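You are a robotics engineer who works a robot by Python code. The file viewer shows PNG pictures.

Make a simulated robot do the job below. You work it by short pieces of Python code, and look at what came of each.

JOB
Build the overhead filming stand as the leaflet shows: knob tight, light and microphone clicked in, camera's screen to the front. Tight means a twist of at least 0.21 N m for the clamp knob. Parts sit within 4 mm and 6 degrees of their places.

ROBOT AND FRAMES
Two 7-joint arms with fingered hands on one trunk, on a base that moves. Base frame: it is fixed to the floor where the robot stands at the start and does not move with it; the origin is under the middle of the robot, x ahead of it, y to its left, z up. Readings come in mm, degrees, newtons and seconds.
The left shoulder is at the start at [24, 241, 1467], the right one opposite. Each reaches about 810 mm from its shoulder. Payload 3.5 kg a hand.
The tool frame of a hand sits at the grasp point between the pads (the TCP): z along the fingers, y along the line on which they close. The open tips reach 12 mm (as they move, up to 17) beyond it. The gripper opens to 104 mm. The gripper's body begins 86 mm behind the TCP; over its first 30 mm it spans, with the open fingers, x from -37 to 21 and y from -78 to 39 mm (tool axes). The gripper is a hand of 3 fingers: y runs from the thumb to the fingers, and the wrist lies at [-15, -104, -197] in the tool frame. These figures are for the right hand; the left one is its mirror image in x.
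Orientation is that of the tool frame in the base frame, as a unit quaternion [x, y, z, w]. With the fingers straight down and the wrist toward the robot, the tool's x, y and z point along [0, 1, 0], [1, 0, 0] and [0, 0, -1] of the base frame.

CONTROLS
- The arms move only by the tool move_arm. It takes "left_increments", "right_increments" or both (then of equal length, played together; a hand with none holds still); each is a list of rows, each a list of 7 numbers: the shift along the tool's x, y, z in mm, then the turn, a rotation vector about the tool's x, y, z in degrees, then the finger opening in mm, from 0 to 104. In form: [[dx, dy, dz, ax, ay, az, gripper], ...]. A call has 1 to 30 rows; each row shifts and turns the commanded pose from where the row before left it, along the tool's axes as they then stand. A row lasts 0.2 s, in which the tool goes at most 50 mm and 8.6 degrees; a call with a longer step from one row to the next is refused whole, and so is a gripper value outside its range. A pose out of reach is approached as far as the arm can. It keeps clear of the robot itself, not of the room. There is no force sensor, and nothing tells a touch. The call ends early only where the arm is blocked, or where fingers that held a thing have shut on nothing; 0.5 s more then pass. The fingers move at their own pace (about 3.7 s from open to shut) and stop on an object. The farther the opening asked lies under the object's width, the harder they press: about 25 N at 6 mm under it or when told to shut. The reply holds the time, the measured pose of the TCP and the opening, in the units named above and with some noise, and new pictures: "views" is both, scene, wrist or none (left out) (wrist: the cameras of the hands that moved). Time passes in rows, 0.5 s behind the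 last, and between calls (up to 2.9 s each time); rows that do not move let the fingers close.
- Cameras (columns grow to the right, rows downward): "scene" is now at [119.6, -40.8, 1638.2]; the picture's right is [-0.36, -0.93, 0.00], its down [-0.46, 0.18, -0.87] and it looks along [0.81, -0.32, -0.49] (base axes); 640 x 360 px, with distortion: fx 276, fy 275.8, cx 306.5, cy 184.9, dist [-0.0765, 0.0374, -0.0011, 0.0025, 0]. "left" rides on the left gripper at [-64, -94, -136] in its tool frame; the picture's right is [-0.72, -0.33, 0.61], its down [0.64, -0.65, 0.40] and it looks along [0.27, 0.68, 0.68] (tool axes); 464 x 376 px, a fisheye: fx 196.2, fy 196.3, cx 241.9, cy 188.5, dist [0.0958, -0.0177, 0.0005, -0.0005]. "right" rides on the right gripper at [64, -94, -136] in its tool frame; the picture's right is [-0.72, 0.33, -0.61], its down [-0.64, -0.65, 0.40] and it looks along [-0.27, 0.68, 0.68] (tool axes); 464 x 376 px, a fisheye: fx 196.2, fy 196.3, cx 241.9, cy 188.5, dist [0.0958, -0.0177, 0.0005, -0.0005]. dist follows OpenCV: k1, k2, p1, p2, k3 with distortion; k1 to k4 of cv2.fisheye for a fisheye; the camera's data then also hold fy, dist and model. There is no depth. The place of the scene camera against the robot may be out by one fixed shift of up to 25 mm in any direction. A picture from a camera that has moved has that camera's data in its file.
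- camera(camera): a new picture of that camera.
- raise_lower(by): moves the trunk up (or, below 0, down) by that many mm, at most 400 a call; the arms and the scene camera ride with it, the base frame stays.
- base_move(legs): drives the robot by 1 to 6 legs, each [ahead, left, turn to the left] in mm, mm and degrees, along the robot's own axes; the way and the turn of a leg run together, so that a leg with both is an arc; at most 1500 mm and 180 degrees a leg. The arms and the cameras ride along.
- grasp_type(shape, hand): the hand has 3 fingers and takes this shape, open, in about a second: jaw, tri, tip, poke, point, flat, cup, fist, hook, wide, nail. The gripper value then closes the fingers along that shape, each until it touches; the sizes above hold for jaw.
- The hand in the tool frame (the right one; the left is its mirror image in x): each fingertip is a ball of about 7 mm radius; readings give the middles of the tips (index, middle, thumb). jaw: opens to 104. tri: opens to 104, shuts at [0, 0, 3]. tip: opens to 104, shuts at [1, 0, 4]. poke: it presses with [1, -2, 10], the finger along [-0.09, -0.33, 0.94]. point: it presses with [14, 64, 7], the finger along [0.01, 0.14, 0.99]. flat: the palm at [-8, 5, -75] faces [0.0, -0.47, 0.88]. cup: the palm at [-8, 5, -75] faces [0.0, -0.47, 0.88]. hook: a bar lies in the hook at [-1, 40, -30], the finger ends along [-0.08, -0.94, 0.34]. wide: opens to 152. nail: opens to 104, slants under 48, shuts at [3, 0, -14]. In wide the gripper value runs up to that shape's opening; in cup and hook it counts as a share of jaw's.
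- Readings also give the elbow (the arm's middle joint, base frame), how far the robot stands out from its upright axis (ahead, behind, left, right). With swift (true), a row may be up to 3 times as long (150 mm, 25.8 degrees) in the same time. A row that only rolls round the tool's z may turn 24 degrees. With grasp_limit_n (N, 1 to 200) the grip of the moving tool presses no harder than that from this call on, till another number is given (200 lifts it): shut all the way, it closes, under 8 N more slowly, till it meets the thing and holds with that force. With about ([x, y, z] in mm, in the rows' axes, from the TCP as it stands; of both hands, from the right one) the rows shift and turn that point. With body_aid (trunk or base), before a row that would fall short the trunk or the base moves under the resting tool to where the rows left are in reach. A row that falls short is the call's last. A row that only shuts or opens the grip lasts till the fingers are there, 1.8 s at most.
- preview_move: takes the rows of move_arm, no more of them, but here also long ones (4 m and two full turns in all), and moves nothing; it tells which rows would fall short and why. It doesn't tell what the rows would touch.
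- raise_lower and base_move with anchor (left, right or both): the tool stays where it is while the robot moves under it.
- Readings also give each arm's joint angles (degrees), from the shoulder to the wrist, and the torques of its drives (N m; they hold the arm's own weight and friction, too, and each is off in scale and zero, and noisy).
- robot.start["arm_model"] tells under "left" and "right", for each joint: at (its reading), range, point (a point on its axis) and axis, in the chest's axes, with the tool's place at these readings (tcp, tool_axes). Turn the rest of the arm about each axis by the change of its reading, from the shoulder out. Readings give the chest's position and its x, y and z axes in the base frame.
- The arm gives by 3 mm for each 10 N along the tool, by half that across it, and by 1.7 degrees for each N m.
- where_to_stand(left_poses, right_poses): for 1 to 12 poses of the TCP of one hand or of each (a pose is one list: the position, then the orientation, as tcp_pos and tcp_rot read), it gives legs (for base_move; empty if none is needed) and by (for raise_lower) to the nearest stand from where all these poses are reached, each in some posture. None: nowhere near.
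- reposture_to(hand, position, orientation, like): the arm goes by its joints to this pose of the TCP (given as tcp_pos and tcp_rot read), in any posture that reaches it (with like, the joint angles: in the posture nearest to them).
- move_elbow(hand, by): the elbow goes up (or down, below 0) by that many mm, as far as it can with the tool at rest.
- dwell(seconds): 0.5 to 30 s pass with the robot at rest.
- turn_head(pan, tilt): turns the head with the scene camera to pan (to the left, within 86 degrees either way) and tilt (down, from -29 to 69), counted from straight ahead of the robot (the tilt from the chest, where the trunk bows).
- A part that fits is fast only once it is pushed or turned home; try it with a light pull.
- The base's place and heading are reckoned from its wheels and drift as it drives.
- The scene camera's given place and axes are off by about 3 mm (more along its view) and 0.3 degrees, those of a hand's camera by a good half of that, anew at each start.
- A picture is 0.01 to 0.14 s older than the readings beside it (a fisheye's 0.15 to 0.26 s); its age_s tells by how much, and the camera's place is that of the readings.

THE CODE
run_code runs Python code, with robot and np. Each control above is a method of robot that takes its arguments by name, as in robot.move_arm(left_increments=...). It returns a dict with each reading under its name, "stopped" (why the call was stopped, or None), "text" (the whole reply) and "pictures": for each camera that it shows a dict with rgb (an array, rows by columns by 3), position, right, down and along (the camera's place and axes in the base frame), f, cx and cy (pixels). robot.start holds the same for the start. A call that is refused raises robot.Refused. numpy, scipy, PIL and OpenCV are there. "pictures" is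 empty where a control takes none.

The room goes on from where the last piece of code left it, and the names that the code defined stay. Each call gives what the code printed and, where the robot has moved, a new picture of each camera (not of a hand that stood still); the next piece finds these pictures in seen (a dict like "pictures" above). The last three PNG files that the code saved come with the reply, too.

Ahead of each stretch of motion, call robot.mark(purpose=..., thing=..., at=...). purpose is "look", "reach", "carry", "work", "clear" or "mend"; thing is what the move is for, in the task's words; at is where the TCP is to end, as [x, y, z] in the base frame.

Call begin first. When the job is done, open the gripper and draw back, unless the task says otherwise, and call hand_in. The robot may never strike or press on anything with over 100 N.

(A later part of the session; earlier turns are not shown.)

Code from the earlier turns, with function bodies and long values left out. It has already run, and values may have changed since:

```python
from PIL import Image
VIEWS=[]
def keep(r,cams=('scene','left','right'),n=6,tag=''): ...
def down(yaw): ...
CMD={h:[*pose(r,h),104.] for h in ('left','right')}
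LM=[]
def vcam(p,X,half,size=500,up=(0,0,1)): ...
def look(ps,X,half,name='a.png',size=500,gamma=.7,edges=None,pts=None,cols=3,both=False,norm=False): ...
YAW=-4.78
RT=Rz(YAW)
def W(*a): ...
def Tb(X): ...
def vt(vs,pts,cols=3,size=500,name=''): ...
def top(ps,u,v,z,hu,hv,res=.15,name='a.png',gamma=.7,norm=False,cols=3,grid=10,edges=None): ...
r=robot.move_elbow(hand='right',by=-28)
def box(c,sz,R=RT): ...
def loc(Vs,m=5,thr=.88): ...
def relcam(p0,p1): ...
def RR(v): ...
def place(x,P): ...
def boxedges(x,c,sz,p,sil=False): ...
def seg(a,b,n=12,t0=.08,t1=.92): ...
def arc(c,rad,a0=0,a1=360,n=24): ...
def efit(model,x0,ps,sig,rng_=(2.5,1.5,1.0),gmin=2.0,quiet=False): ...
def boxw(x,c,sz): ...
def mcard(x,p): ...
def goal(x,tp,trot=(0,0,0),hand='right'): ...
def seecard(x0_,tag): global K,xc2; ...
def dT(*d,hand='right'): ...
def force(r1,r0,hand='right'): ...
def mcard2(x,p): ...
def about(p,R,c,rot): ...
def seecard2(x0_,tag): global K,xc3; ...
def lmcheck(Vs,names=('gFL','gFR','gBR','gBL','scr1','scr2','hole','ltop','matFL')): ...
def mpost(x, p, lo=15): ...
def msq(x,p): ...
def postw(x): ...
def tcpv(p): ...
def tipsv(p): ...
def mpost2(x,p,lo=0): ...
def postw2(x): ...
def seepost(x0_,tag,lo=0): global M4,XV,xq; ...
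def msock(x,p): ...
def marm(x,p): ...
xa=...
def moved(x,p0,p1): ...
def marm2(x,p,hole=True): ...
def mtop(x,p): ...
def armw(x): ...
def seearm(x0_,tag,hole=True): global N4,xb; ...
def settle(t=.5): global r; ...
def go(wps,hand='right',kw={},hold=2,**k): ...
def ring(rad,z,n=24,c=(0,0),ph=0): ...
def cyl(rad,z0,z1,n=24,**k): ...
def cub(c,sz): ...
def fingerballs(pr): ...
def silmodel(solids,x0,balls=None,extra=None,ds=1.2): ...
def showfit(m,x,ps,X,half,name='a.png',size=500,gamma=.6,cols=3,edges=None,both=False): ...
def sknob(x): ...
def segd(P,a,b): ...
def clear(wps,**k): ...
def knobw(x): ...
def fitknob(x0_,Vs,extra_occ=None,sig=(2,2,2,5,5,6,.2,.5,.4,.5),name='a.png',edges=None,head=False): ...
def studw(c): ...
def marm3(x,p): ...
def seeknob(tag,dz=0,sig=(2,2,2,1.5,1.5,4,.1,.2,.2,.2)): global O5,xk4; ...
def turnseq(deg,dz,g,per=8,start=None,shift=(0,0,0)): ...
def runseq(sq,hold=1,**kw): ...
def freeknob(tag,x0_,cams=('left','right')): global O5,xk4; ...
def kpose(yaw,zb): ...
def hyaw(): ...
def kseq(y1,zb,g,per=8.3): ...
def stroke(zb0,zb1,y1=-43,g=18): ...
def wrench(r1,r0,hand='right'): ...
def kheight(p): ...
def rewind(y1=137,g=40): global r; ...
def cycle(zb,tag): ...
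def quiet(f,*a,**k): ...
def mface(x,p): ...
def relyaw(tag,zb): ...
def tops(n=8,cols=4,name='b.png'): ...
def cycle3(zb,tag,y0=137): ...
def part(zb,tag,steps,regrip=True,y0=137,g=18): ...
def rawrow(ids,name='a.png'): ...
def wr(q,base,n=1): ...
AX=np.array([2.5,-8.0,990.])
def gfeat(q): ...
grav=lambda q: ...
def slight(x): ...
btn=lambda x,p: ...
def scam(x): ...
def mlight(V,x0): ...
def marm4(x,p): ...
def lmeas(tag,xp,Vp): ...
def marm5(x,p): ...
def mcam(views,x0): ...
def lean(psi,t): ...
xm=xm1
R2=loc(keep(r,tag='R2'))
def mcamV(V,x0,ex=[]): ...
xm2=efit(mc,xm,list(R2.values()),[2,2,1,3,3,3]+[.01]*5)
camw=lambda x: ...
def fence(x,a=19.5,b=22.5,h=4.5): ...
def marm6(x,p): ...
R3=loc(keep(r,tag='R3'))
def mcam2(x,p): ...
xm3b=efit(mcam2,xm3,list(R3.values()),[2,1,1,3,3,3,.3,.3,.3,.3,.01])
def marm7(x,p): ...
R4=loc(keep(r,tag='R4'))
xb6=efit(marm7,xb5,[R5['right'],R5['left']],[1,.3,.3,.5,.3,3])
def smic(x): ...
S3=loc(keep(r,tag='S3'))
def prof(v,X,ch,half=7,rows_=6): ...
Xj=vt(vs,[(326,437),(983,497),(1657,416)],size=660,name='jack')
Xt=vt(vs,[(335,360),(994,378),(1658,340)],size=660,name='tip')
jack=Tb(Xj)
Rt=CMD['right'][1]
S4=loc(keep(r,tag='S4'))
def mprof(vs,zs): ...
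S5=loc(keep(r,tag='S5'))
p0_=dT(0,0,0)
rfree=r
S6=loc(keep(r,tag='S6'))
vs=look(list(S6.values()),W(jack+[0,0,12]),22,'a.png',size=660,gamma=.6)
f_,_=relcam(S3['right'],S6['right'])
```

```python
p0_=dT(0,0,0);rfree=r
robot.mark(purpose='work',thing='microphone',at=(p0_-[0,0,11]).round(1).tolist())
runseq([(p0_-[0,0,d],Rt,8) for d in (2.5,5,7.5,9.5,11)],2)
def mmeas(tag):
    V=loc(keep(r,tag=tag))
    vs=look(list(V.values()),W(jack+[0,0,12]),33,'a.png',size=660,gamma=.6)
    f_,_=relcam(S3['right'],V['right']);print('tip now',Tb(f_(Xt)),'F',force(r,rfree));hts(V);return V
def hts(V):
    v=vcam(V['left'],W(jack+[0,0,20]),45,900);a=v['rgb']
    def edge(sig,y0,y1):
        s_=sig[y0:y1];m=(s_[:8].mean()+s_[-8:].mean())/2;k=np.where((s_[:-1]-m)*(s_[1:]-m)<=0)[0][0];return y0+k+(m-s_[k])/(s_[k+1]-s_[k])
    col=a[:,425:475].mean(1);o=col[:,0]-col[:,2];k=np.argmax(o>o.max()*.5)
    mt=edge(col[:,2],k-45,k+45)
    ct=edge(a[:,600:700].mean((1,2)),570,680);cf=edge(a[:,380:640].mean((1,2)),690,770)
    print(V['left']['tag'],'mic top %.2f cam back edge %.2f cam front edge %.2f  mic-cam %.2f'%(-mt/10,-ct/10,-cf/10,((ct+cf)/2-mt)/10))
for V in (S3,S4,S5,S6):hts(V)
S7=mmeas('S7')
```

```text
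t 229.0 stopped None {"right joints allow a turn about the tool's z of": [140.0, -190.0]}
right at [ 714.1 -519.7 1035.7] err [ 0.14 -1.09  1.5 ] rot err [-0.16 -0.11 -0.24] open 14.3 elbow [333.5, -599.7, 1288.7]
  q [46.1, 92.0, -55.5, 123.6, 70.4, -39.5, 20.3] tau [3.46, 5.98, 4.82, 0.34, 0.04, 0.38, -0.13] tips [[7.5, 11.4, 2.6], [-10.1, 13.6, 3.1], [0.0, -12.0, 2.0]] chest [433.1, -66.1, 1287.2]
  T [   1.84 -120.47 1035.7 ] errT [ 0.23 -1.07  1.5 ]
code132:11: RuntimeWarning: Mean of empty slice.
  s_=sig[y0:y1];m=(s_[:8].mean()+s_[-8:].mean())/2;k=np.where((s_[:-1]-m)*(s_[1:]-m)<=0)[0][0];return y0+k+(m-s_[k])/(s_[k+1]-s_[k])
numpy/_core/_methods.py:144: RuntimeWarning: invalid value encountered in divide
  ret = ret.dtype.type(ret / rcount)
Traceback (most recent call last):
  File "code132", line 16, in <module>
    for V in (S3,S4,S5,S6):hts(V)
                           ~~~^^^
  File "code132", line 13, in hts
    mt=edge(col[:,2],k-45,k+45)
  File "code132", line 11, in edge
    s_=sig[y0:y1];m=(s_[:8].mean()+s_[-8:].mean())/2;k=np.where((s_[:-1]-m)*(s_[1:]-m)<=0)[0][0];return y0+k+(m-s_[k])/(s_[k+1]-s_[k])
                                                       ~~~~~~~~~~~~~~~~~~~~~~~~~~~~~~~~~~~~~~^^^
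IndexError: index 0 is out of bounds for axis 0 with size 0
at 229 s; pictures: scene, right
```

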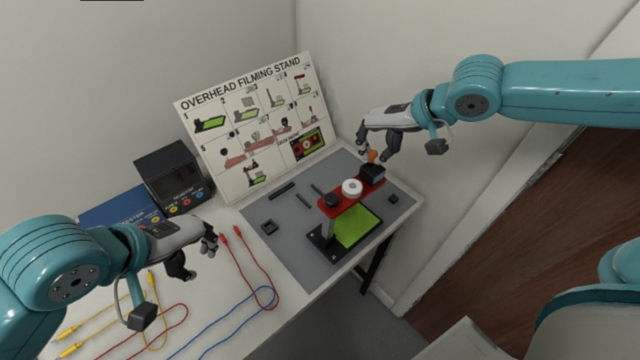

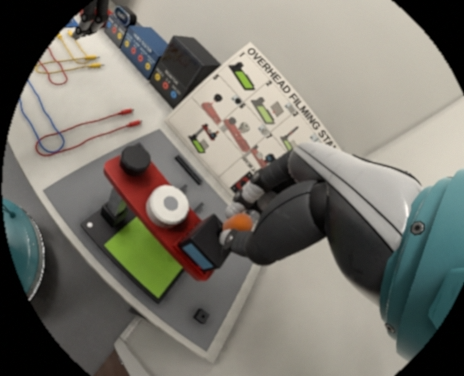

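```python
def hts(V):
    v=vcam(V['left'],W(jack+[0,0,30]),45,900);a=v['rgb']
    def edge(sig,y0,y1):
        s_=sig[y0:y1];m=(s_[:8].mean()+s_[-8:].mean())/2;k=np.where((s_[:-1]-m)*(s_[1:]-m)<=0)[0][0];return y0+k+(m-s_[k])/(s_[k+1]-s_[k])
    col=a[:,425:485].mean(1);o=col[:,0]-col[:,2];ks=np.where(o>o.max()*.5)[0];k=ks[0]
    mt=edge(col[:,2],k-45,k+45);mb=edge(col[:,0],k+240,k+350)
    ct=edge(a[:,600:700].mean((1,2)),660,760);cf=edge(a[:,380:640].mean((1,2)),775,860)
    print(V['left']['tag'],'mic top %.2f head bottom %.2f cam back edge %.2f cam front edge %.2f  mic-cam %.2f'%(-mt/10,-mb/10,-ct/10,-cf/10,((ct+cf)/2-(mt+mb)/2)/10))
for V in (S3,S4,S5,S6):hts(V)
S7=mmeas('S7')
```

```text
S3 mic top -13.28 head bottom -40.05 cam back edge -70.80 cam front edge -81.07  mic-cam 49.27
S4 mic top -19.13 head bottom -45.80 cam back edge -70.73 cam front edge -81.13  mic-cam 43.46
S5 mic top -20.17 head bottom -46.96 cam back edge -70.82 cam front edge -81.19  mic-cam 42.44
S6 mic top -25.79 head bottom -52.74 cam back edge -70.87 cam front edge -81.34  mic-cam 36.84
loc scene 32 [ 0.02  0.04 -0.18 -0.01 -0.   -0.  ] 0.04
loc left 23 [ 0.29 -0.19 -0.81  0.16  0.02  0.08] 0.08
loc right 20 [ 0.17  0.58  0.53 -0.12  0.09 -0.07] 0.09
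tip now [   6.17 -123.26  995.43] F [ 1.26 -0.4   1.99]
S7 mic top -35.88 head bottom -62.46 cam back edge -70.78 cam front edge -81.94  mic-cam 27.19
at 229 s; pictures: a.png
```

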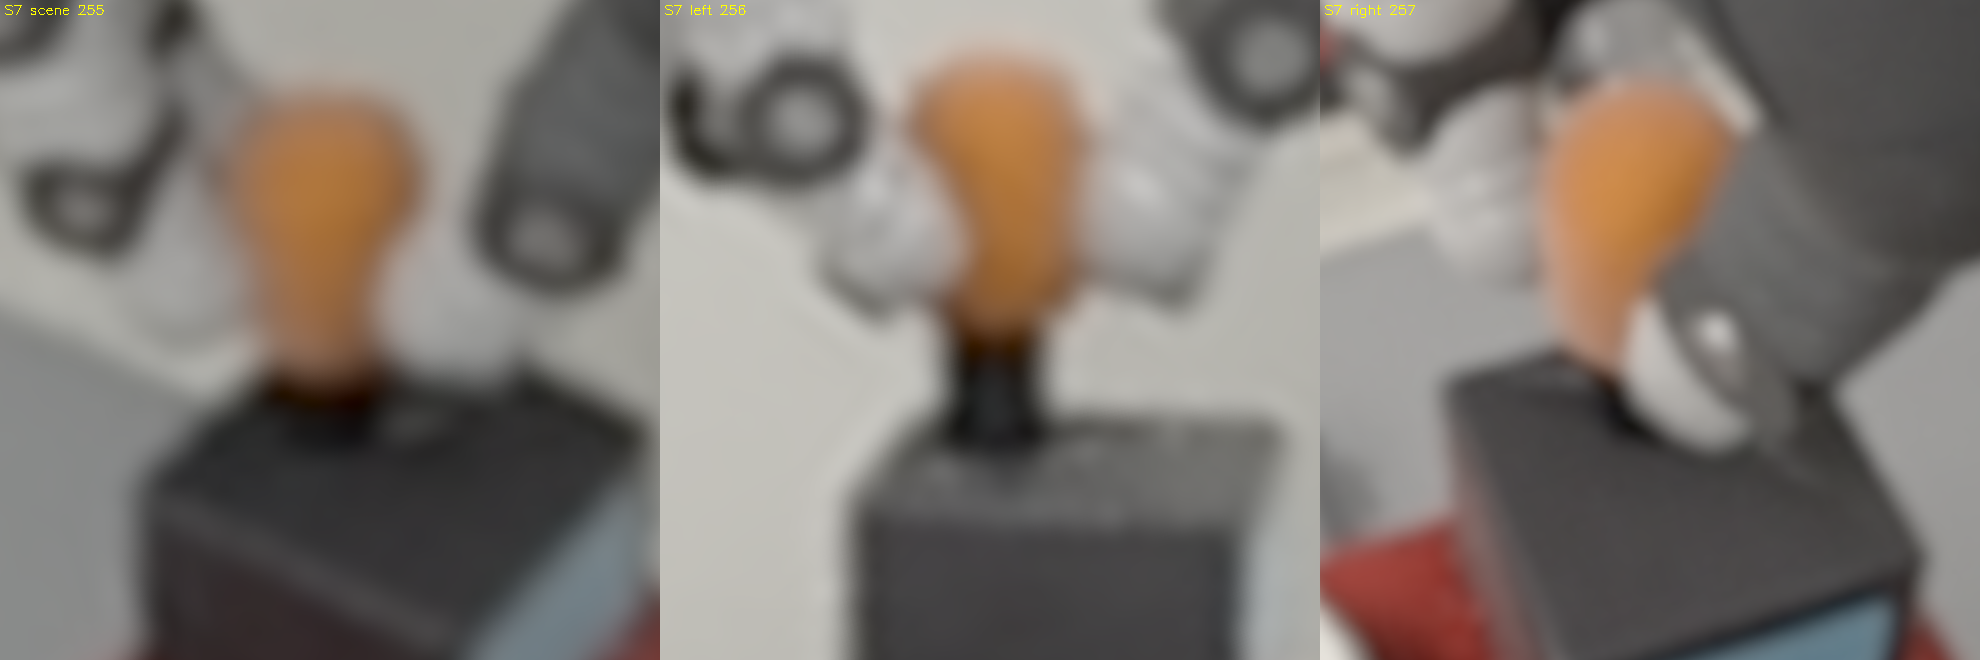

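```python
p0_=dT(-.3,.4,0)
runseq([(p0_-[0,0,d],Rt,8) for d in (2,4,5.5,6.5)],2)
S8=mmeas('S8')
```

```text
t 230.3 stopped None {"right joints allow a turn about the tool's z of": [140.0, -190.0]}
right at [ 715.2 -520.5 1033.7] err [ 1.5  -2.31  6.  ] rot err [-0.38 -0.53 -0.25] open 14.3 elbow [334.6, -598.7, 1287.4]
  q [45.8, 92.0, -55.6, 123.6, 69.7, -38.8, 20.6] tau [0.68, 4.27, 0.72, 0.95, 0.58, -0.46, -0.18] tips [[6.3, 11.5, 2.9], [-10.9, 14.0, 3.1], [-1.3, -12.0, 1.6]] chest [432.6, -65.6, 1287.3]
  T [   3.01 -121.17 1033.7 ] errT [ 1.69 -2.18  6.  ]
loc scene 32 [ 0.05  0.02 -0.12 -0.   -0.   -0.01] 0.04
loc left 23 [ 0.23 -0.18 -0.95  0.17  0.03  0.07] 0.09
loc right 20 [ 0.06  0.13  0.19 -0.04  0.1   0.04] 0.07
tip now [   6.84 -123.73  993.91] F [ 1.59 -2.58 10.84]
S8 mic top -36.09 head bottom -62.68 cam back edge -71.20 cam front edge -81.77  mic-cam 27.10
at 230 s; pictures: scene, a.png
```

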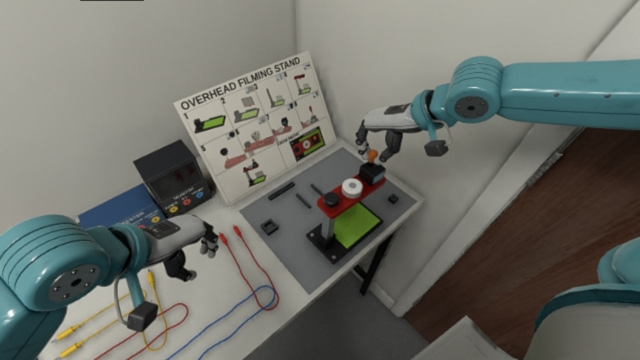

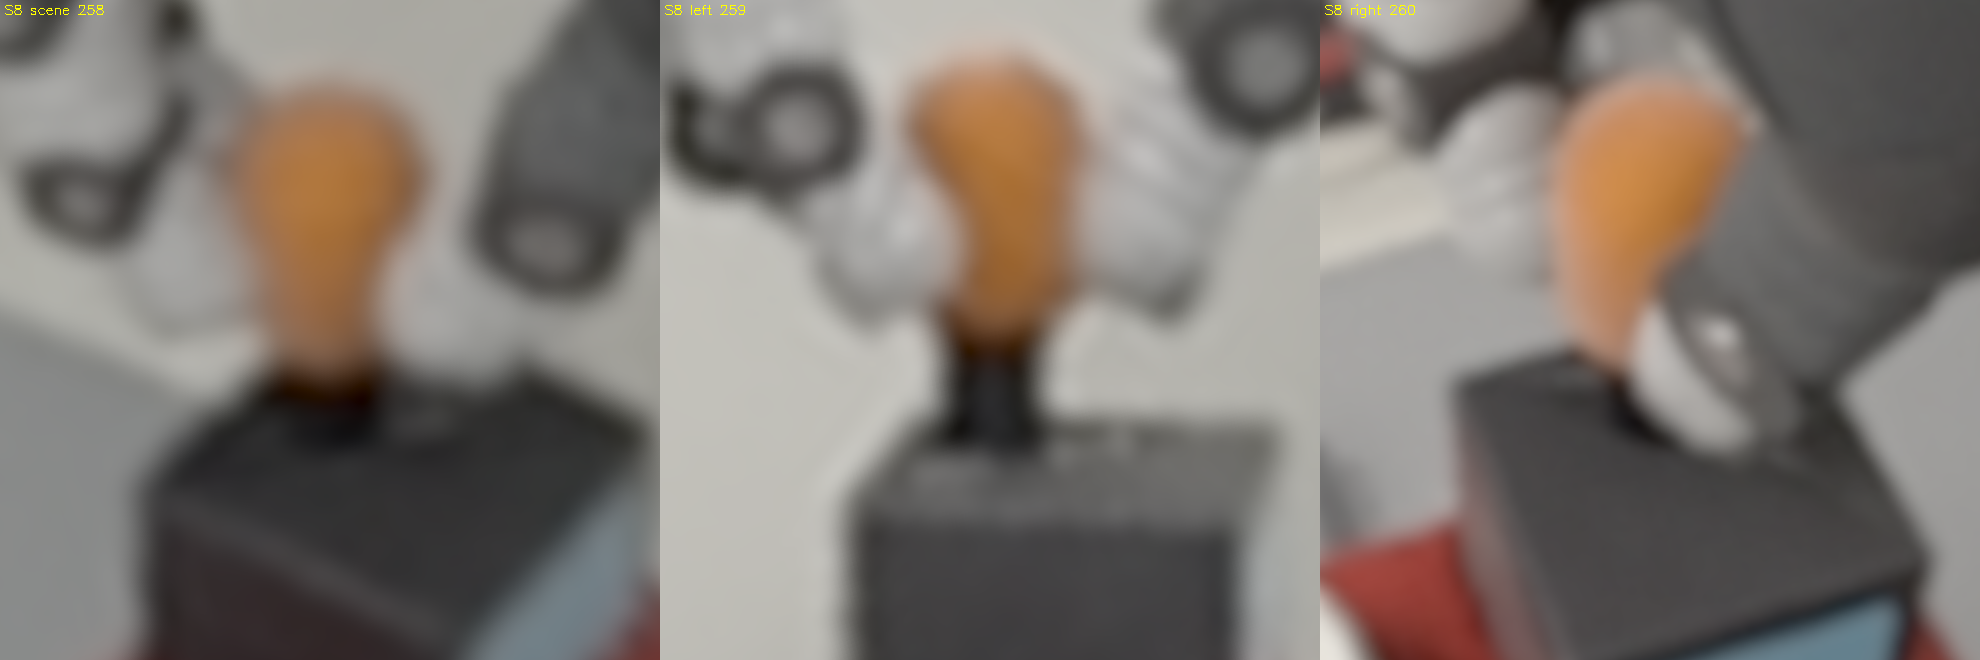

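```python
p0_=dT(0,0,0)
runseq([(p0_-[0,0,d],Rt,4) for d in (1.8,3.5)],2)
S9=mmeas('S9')
```

```text
t 231.2 stopped None {"right joints allow a turn about the tool's z of": [140.0, -190.0]}
right at [ 715.2 -519.7 1033.8] err [ 1.5  -1.51  9.6 ] rot err [-0.37 -0.69 -0.25] open 14.6 elbow [334.6, -598.7, 1287.4]
  q [45.6, 91.9, -55.7, 123.5, 69.3, -38.5, 20.7] tau [-0.9, 4.15, -1.38, 0.81, 0.42, -0.78, -0.16] tips [[6.3, 11.5, 2.9], [-10.9, 14.0, 3.1], [-1.3, -12.0, 1.6]] chest [431.4, -65.4, 1286.4]
  T [   2.94 -120.37 1033.8 ] errT [ 1.62 -1.38  9.6 ]
loc scene 32 [ 0.03  0.07 -0.17 -0.   -0.01  0.  ] 0.04
loc left 24 [ 0.54 -0.38 -0.56  0.11  0.12  0.08] 0.1
loc right 20 [ 0.6   0.53 -0.2  -0.06  0.15 -0.01] 0.08
tip now [   7.36 -123.75  993.16] F [ 2.14 -2.31 15.27]
S9 mic top -36.08 head bottom -62.64 cam back edge -70.98 cam front edge -81.74  mic-cam 27.00
at 231 s; pictures: scene, a.png
```

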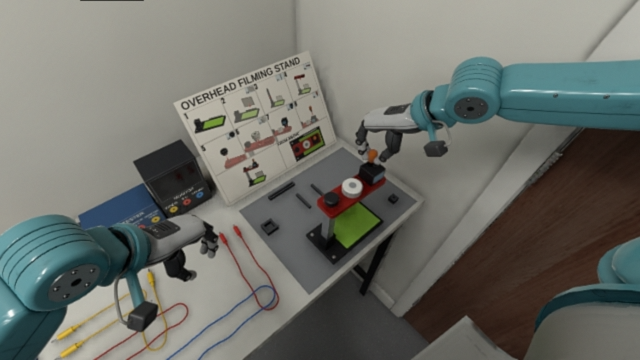

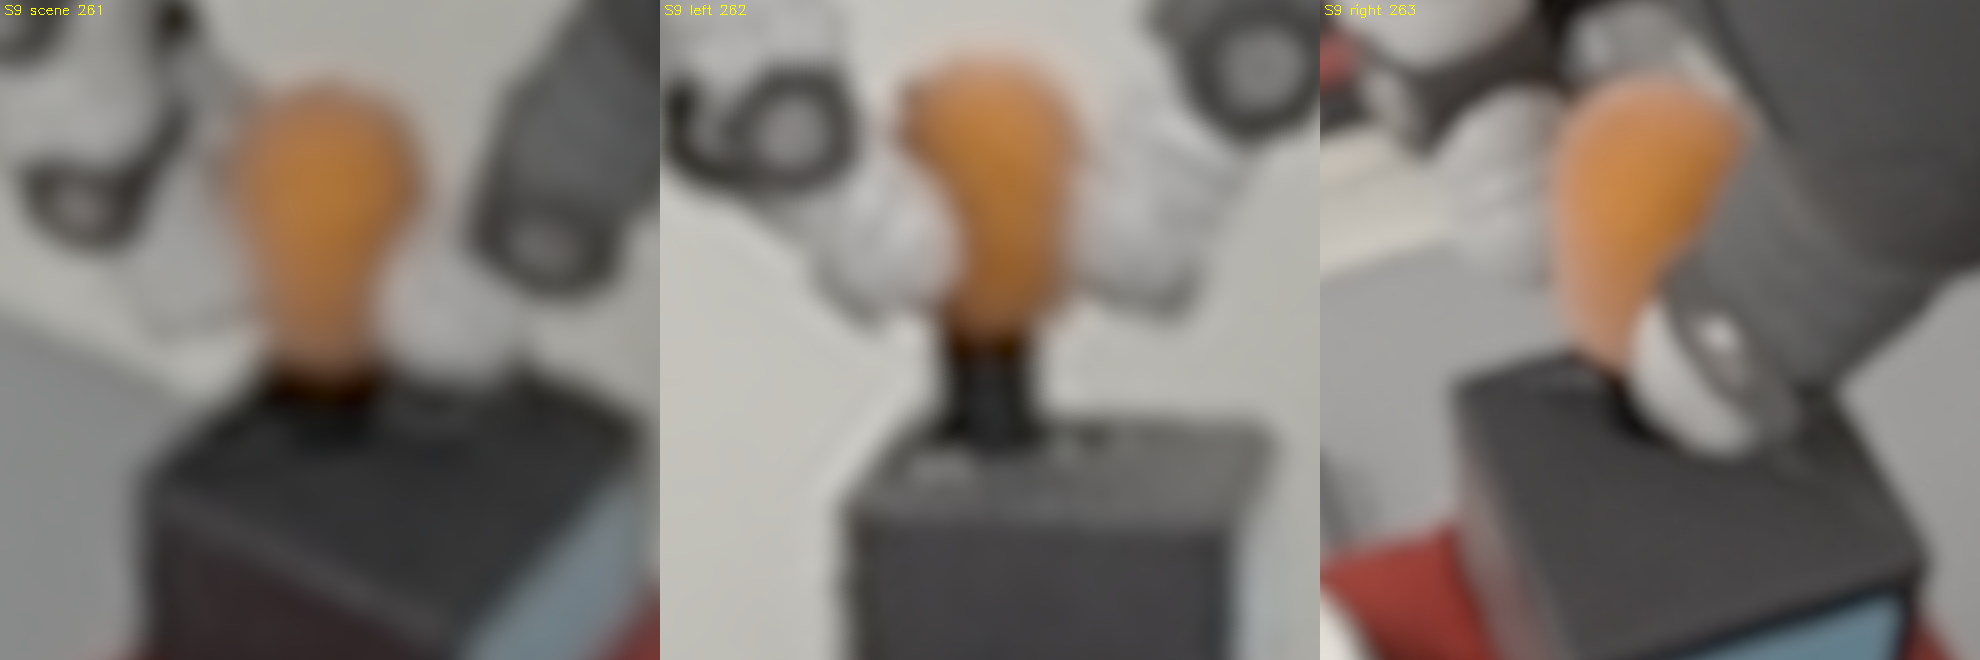

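```python
p0_=dT(0,0,0)
runseq([(p0_+RT@[.4*k,-.4*k,d],Rt,4) for d,k in ((4,.4),(8,.8),(10.5,1),(12.5,1),(14,1))],2)
S10=mmeas('S10')
look([S9['right'],S10['right'],S9['left'],S10['left']],W(0,-122,1000),55,'b.png',size=660,gamma=.6,cols=2);
```

```text
t 232.7 stopped None {"right joints allow a turn about the tool's z of": [140.0, -190.0]}
right at [ 713.1 -518.6 1037.8] err [-0.96  0.02 -0.4 ] rot err [-0.16  0.05 -0.24] open 14.7 elbow [333.2, -602.3, 1287.1]
  q [46.1, 92.1, -55.0, 123.8, 71.0, -39.9, 20.0] tau [5.12, 7.13, 6.19, 0.25, -0.28, 0.67, -0.21] tips [[5.6, 13.3, 4.3], [-10.9, 14.0, 3.1], [-1.3, -12.0, 1.6]] chest [432.3, -66.1, 1288.2]
  T [   0.76 -119.45 1037.8 ] errT [-0.96 -0.06 -0.4 ]
loc scene 32 [ 0.02  0.01 -0.15 -0.01 -0.   -0.01] 0.04
loc left 24 [ 0.44 -0.23 -0.94  0.12  0.03  0.03] 0.1
loc right 20 [-0.34  0.2   0.85 -0.18 -0.02  0.03] 0.07
tip now [   6.05 -123.01  997.67] F [ 2.55  0.73 -2.89]
S10 mic top -33.76 head bottom -60.56 cam back edge -68.94 cam front edge -79.77  mic-cam 27.20
at 233 s; pictures: scene, right, a.png, b.png
```

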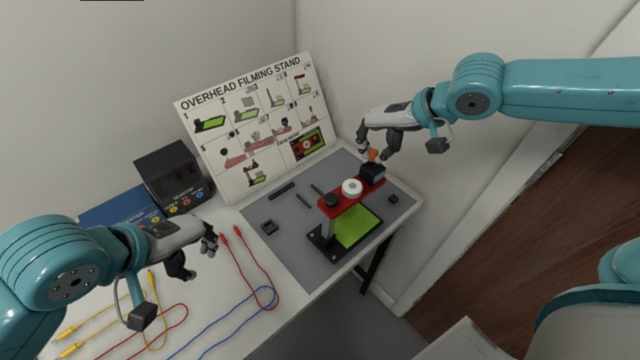

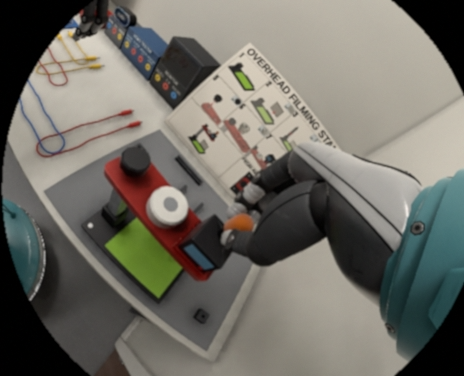

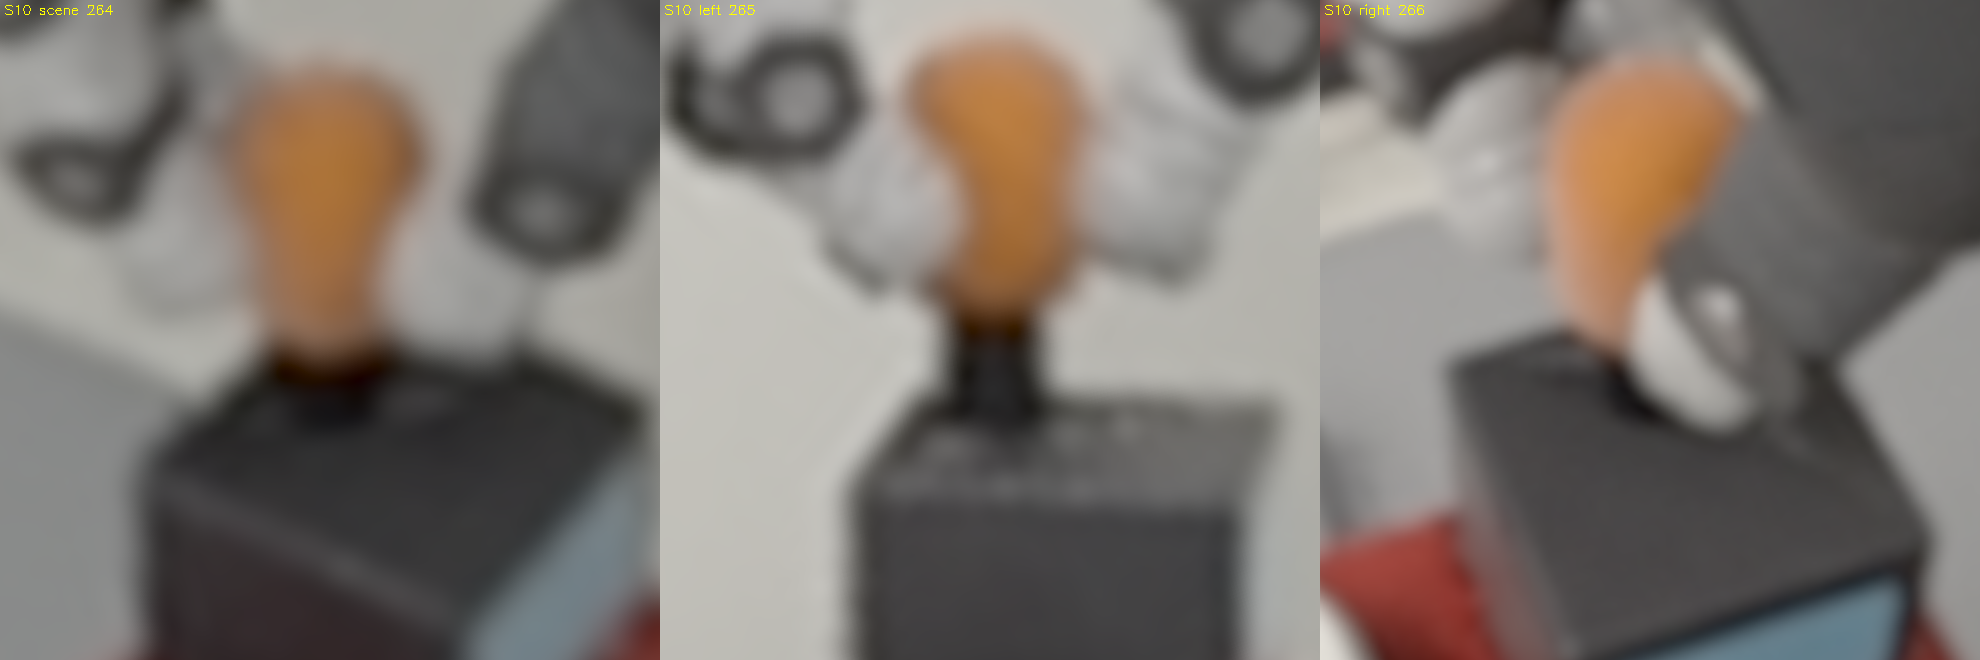

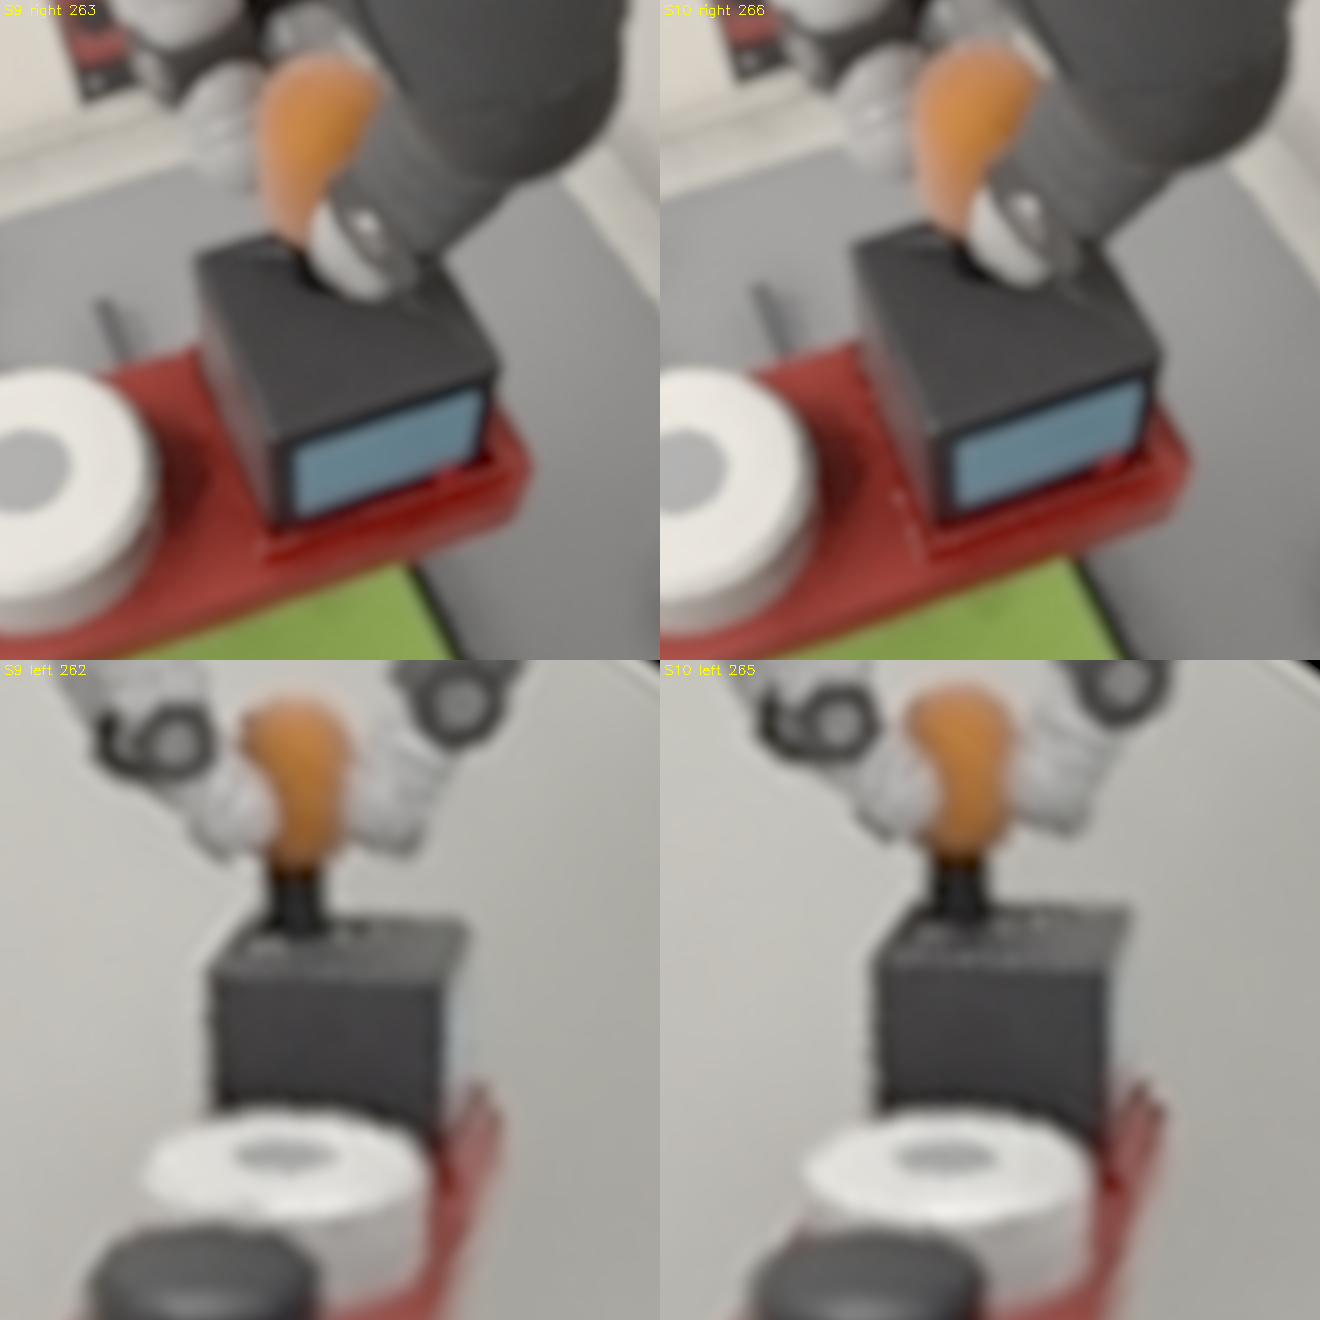

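```python
def tilt(V):
    v=vcam(V['left'],W(jack+[0,0,0]),45,900);a=v['rgb'].mean(2)
    def e1(s_):
        m=(s_[:8].mean()+s_[-8:].mean())/2;k=np.where((s_[:-1]-m)*(s_[1:]-m)<=0)[0][0];return k+(m-s_[k])/(s_[k+1]-s_[k])
    ys=np.arange(530,720,6);L_=[260+e1(a[y,260:350]) for y in ys];R2_=[660+e1(a[y,660:730]) for y in ys]
    xs=np.arange(340,660,6);F_=[465+e1(a[465:550,x]) for x in xs]
    ys2=np.arange(345,365,2)
    try: st=np.mean([(360+e1(a[y,360:440])+460+e1(a[y,460:540]))/2 for y in ys2])
    except Exception: st=np.nan
    rg=(v['rgb'][...,0]-v['rgb'][...,1]);bg=(v['rgb'][...,2]-v['rgb'][...,1])
    print(V['left']['tag'],'left %.2f right %.2f top %.2f deg'%tuple(np.degrees([np.polyfit(ys,L_,1)[0],np.polyfit(ys,R2_,1)[0],-np.polyfit(xs,F_,1)[0]])),'stem-cam %.2f'%((st-(np.mean(L_)+np.mean(R2_))/2)/10),'R-G',rg[400:500:10,420:480].mean(1).round())
for V in (S3,S5,S6,S7,S8,S9,S10):tilt(V)
ims=[]
for V in (S6,S7,S9,S10):
    row=[]
    for p in V.values():
        a=vcam(p,W(jack+[0,0,3]),16,400)['rgb'];g=a.mean(2,keepdims=True);row.append(np.clip((g+3*(a-g))*2.2,0,255))
    ims.append(np.vstack(row))
Image.fromarray(np.hstack(ims).astype(np.uint8)).save('a.png')
look([R2['right'],R3['right'],R4['right'],VIEWS[193],VIEWS[69],VIEWS[72]][:3],W(0,0,0),10,'b.png') if 0 else None
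ims=[np.clip(vcam(p,place(x,[8,0,56.5]),12,500)['rgb']*1.3,0,255) for p,x in((R2['right'],xm2),(R3['right'],xm3b),(VIEWS[193],xm),(VIEWS[69],xm))]
Image.fromarray(np.hstack(ims).astype(np.uint8)).save('b.png')
```

```text
S3 left -0.08 right -1.68 top -5.22 deg stem-cam -5.12 R-G [ 5.  6.  9. 13. 16. 17. 16. 13. 10.  6.]
S5 left 0.11 right -1.47 top -4.74 deg stem-cam -5.47 R-G [ 6.  8. 10. 12. 14. 15. 13. 11.  8.  5.]
S6 left 0.03 right -2.00 top -5.14 deg stem-cam -5.29 R-G [ 7.  9. 11. 13. 14. 14. 13. 11.  8.  5.]
S7 left -0.02 right -1.89 top -5.71 deg stem-cam -5.19 R-G [-0. -0. -0. -0.  0.  0.  0.  0.  0.  0.]
S8 left 0.84 right -1.51 top -2.77 deg stem-cam -5.16 R-G [0. 0. 0. 0. 0. 0. 1. 1. 1. 1.]
S9 left 1.22 right -2.21 top -4.10 deg stem-cam -5.28 R-G [ 0. -0. -0. -0.  0.  0.  0.  1.  1.  1.]
S10 left 0.62 right -0.76 top -1.61 deg stem-cam -5.38 R-G [0. 1. 1. 1. 1. 1. 2. 2. 1. 1.]
at 233 s; pictures: a.png, b.png
```

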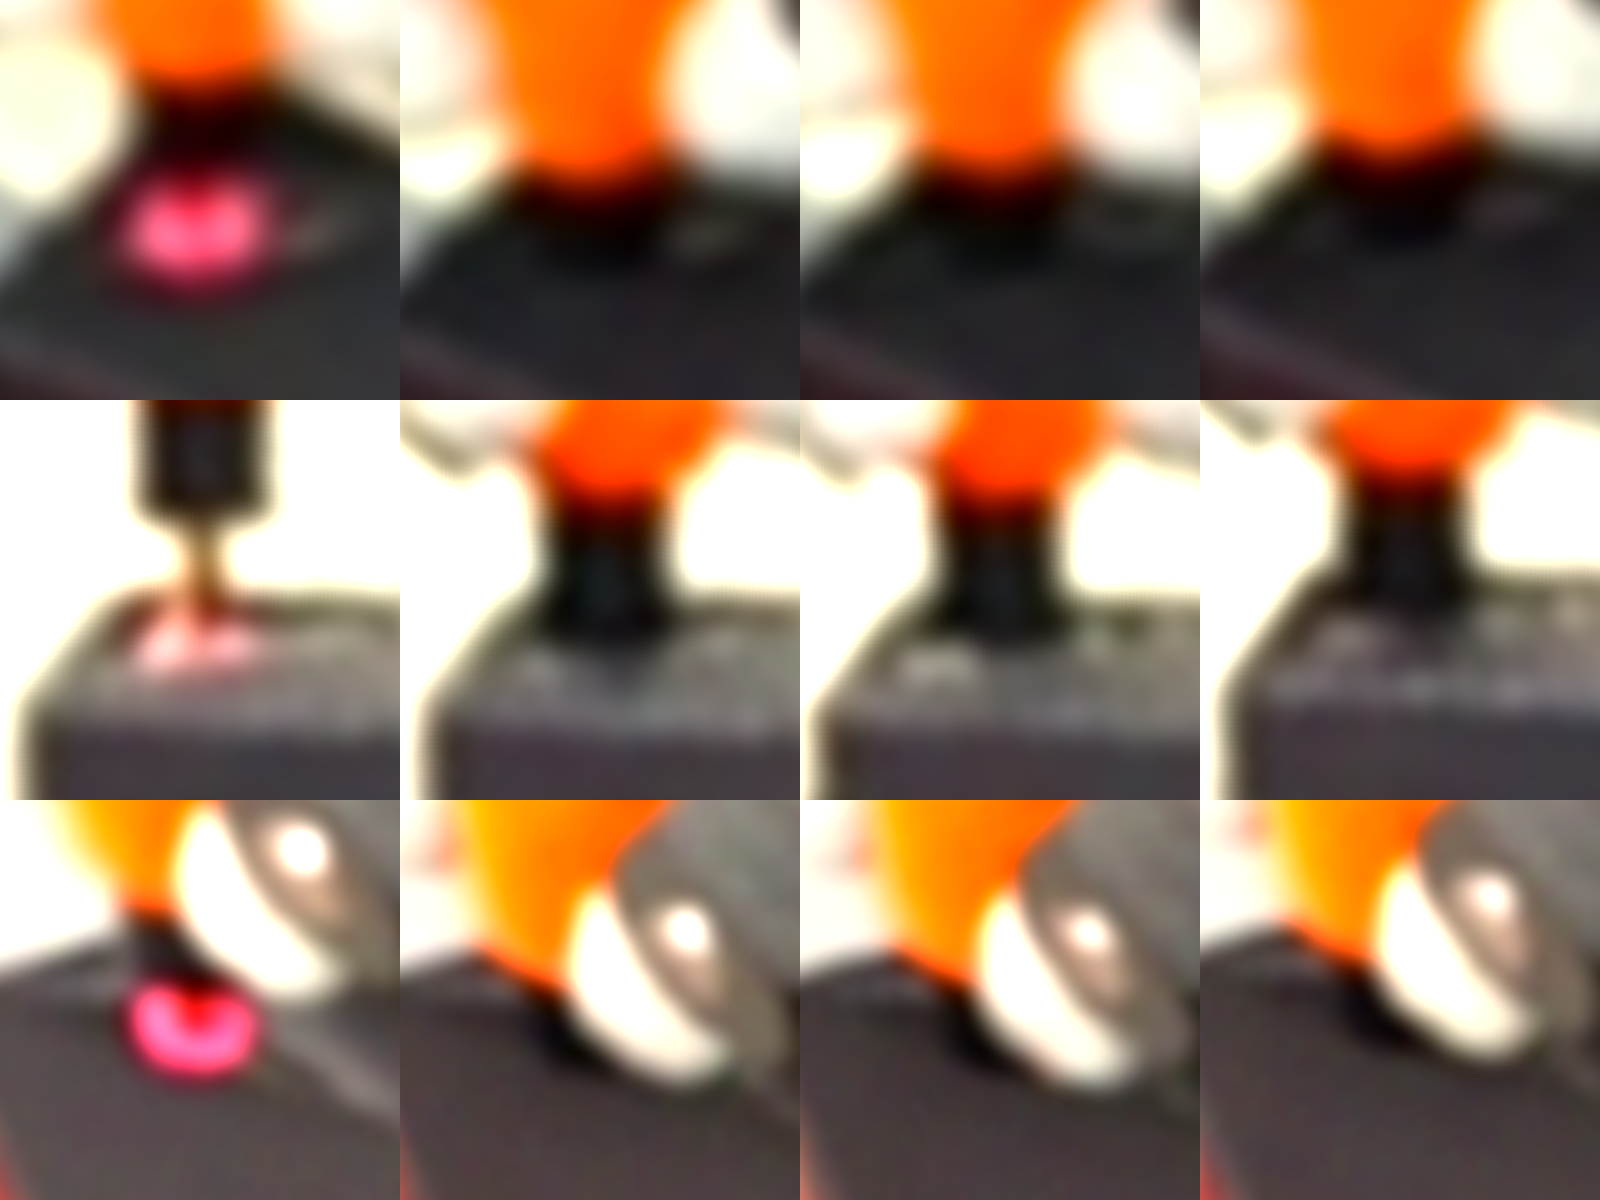

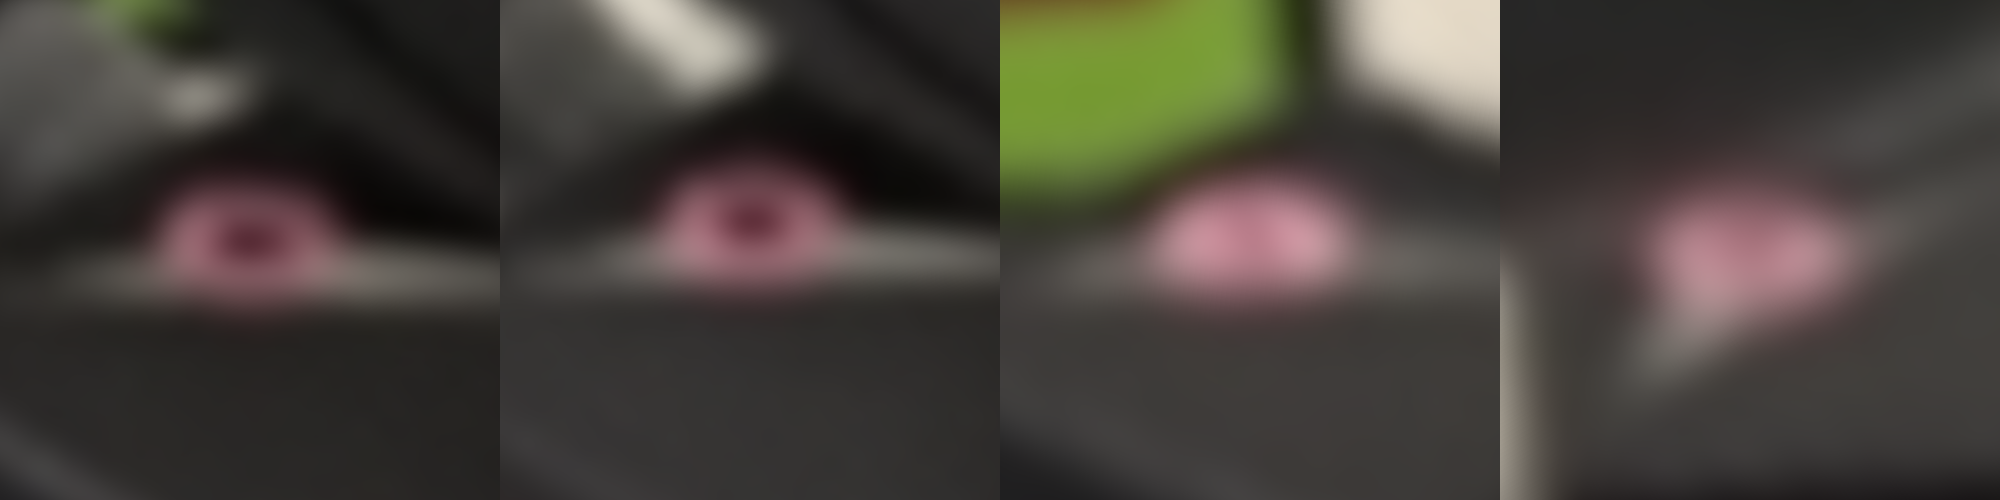

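```python
p0_=dT(0,0,0)
runseq([(p0_-[0,0,d],Rt,4) for d in (2,4)],2)
S11=mmeas('S11')
clear([(dT(0,0,45),None,44),(W(-70,-130,1150),down(YAW-5),44)],step=35)
```

```text
t 233.6 stopped None {"right joints allow a turn about the tool's z of": [140.0, -190.0]}
right at [ 714.5 -520.  1034.5] err [ 0.44 -1.38  0.3 ] rot err [-0.32 -0.12 -0.25] open 14.7 elbow [334.7, -599.2, 1287.3]
  q [45.8, 92.0, -55.2, 123.6, 70.5, -39.5, 20.2] tau [3.84, 6.12, 5.37, -0.04, -0.05, 0.46, -0.16] tips [[5.6, 13.3, 4.3], [-10.9, 14.0, 3.1], [-1.3, -12.0, 1.6]] chest [432.1, -66.0, 1288.3]
  T [   2.27 -120.73 1034.5 ] errT [ 0.55 -1.34  0.3 ]
loc scene 32 [ 0.01  0.   -0.11 -0.01 -0.01 -0.  ] 0.04
loc left 24 [ 0.41 -0.27 -0.92  0.13  0.04  0.03] 0.1
loc right 20 [ 0.1   0.62 -0.13 -0.16  0.09 -0.04] 0.08
tip now [   6.19 -123.17  994.89] F [0.33 0.25 1.48]
S11 mic top -35.66 head bottom -62.28 cam back edge -70.54 cam front edge -81.65  mic-cam 27.13
0 [   2. -119. 1049.] [ 47.  92. -54. 124.  73. -41.  19.] e0.0 stand [208. 198.  91. 189.  30.  28.] left 309 wall 72
2 [ -18. -122. 1099.] [ 51.  98. -49. 129.  79. -48.  23.] e0.0 stand [263. 253. 141. 242.  77.  82.] left 321 wall 76
4 [ -60. -128. 1140.] [ 55. 109. -47. 135.  84. -52.  31.] e0.0 stand [319. 309. 187. 295. 118. 136.] left 344 wall 93
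5 [ -70. -130. 1150.] [ 56. 111. -46. 137.  86. -54.  32.] e0.0 stand [332. 322. 199. 307. 129. 150.] left 351 wall 98
at 234 s; pictures: scene, a.png
```

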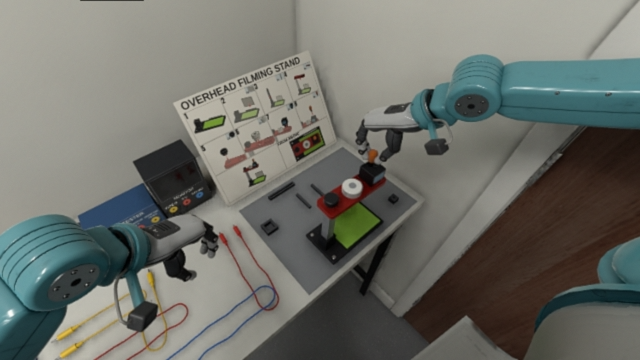

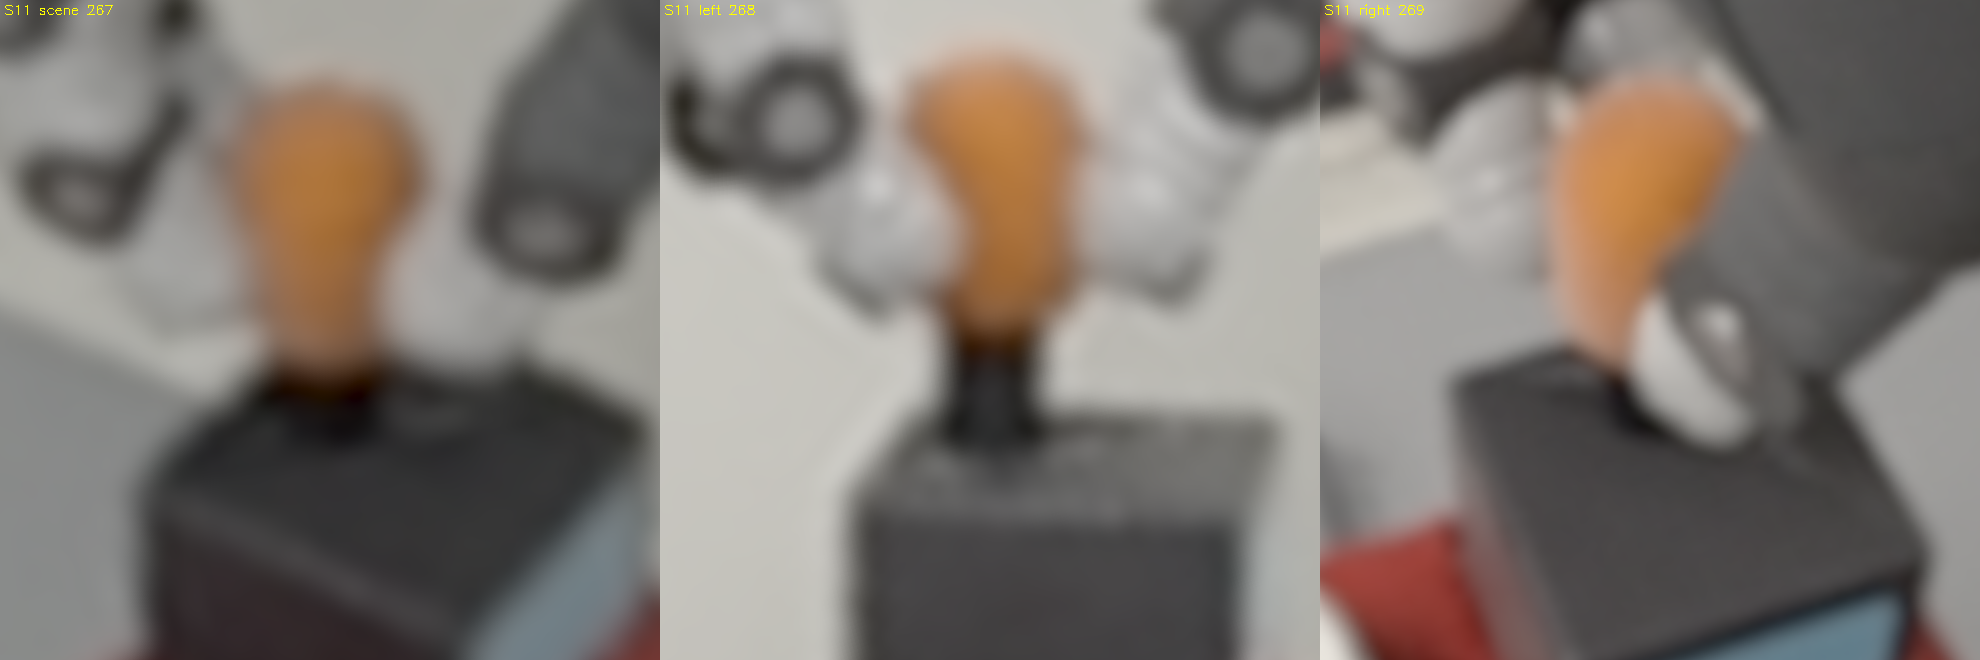

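```python
print([(l['name'],Tb(l['X']).round(1).tolist()) for l in LM if abs(Tb(l['X'])[0])<80 and Tb(l['X'])[2]<900 and -200<Tb(l['X'])[1]<60])
LOW=False
def marm8(x,p):
    w=26.15
    if p['cam']=='scene': return np.vstack([seg([w,10,0],[w,-45,0],14),seg([-w,10,0],[-w,-85,0],24)])
    if p['cam']=='left': return np.vstack([seg([-w,8,0],[-w,-125,0],24),seg([w,10,0],[w,-5,0],4)])
    return np.vstack([seg([w,-18,0],[w,-40,0],8),seg([w,-85,0],[w,-95,0],6),seg([-w,8,0],[-w,-85,0],30),seg([-w,8,-10],[-w,-128,-10],40)])
for V in (S3,S9,S11):
    x=efit(marm8,xb6,list(V.values()),[2,.3,.3,.5,.5,3],quiet=True);print(x,Tb(place(x,[0,xa[8],0])),Tb(place(x,[0,xa[10],0])))
xb7=x
top([VIEWS[15],VIEWS[2]],0,-65,810,70,105,res=.2,name='a.png',cols=1)
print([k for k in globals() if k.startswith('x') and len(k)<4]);print(AX)
```

```text
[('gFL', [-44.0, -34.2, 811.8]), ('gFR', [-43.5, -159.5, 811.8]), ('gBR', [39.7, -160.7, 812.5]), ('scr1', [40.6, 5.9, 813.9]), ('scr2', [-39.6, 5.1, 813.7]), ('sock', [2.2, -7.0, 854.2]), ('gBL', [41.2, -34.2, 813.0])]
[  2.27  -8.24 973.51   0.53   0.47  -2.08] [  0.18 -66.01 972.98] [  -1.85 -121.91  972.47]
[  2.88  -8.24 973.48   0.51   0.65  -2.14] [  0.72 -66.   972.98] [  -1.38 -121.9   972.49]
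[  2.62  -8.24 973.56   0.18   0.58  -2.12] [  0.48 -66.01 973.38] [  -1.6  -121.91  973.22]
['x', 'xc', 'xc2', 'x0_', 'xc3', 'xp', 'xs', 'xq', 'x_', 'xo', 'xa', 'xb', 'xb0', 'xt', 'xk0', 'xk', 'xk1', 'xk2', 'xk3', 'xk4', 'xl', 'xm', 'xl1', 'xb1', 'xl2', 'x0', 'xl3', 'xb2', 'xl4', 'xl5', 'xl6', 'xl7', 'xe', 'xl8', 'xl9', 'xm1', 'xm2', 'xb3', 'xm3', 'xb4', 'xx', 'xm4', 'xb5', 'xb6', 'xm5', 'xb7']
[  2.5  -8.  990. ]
at 234 s; pictures: a.png
```

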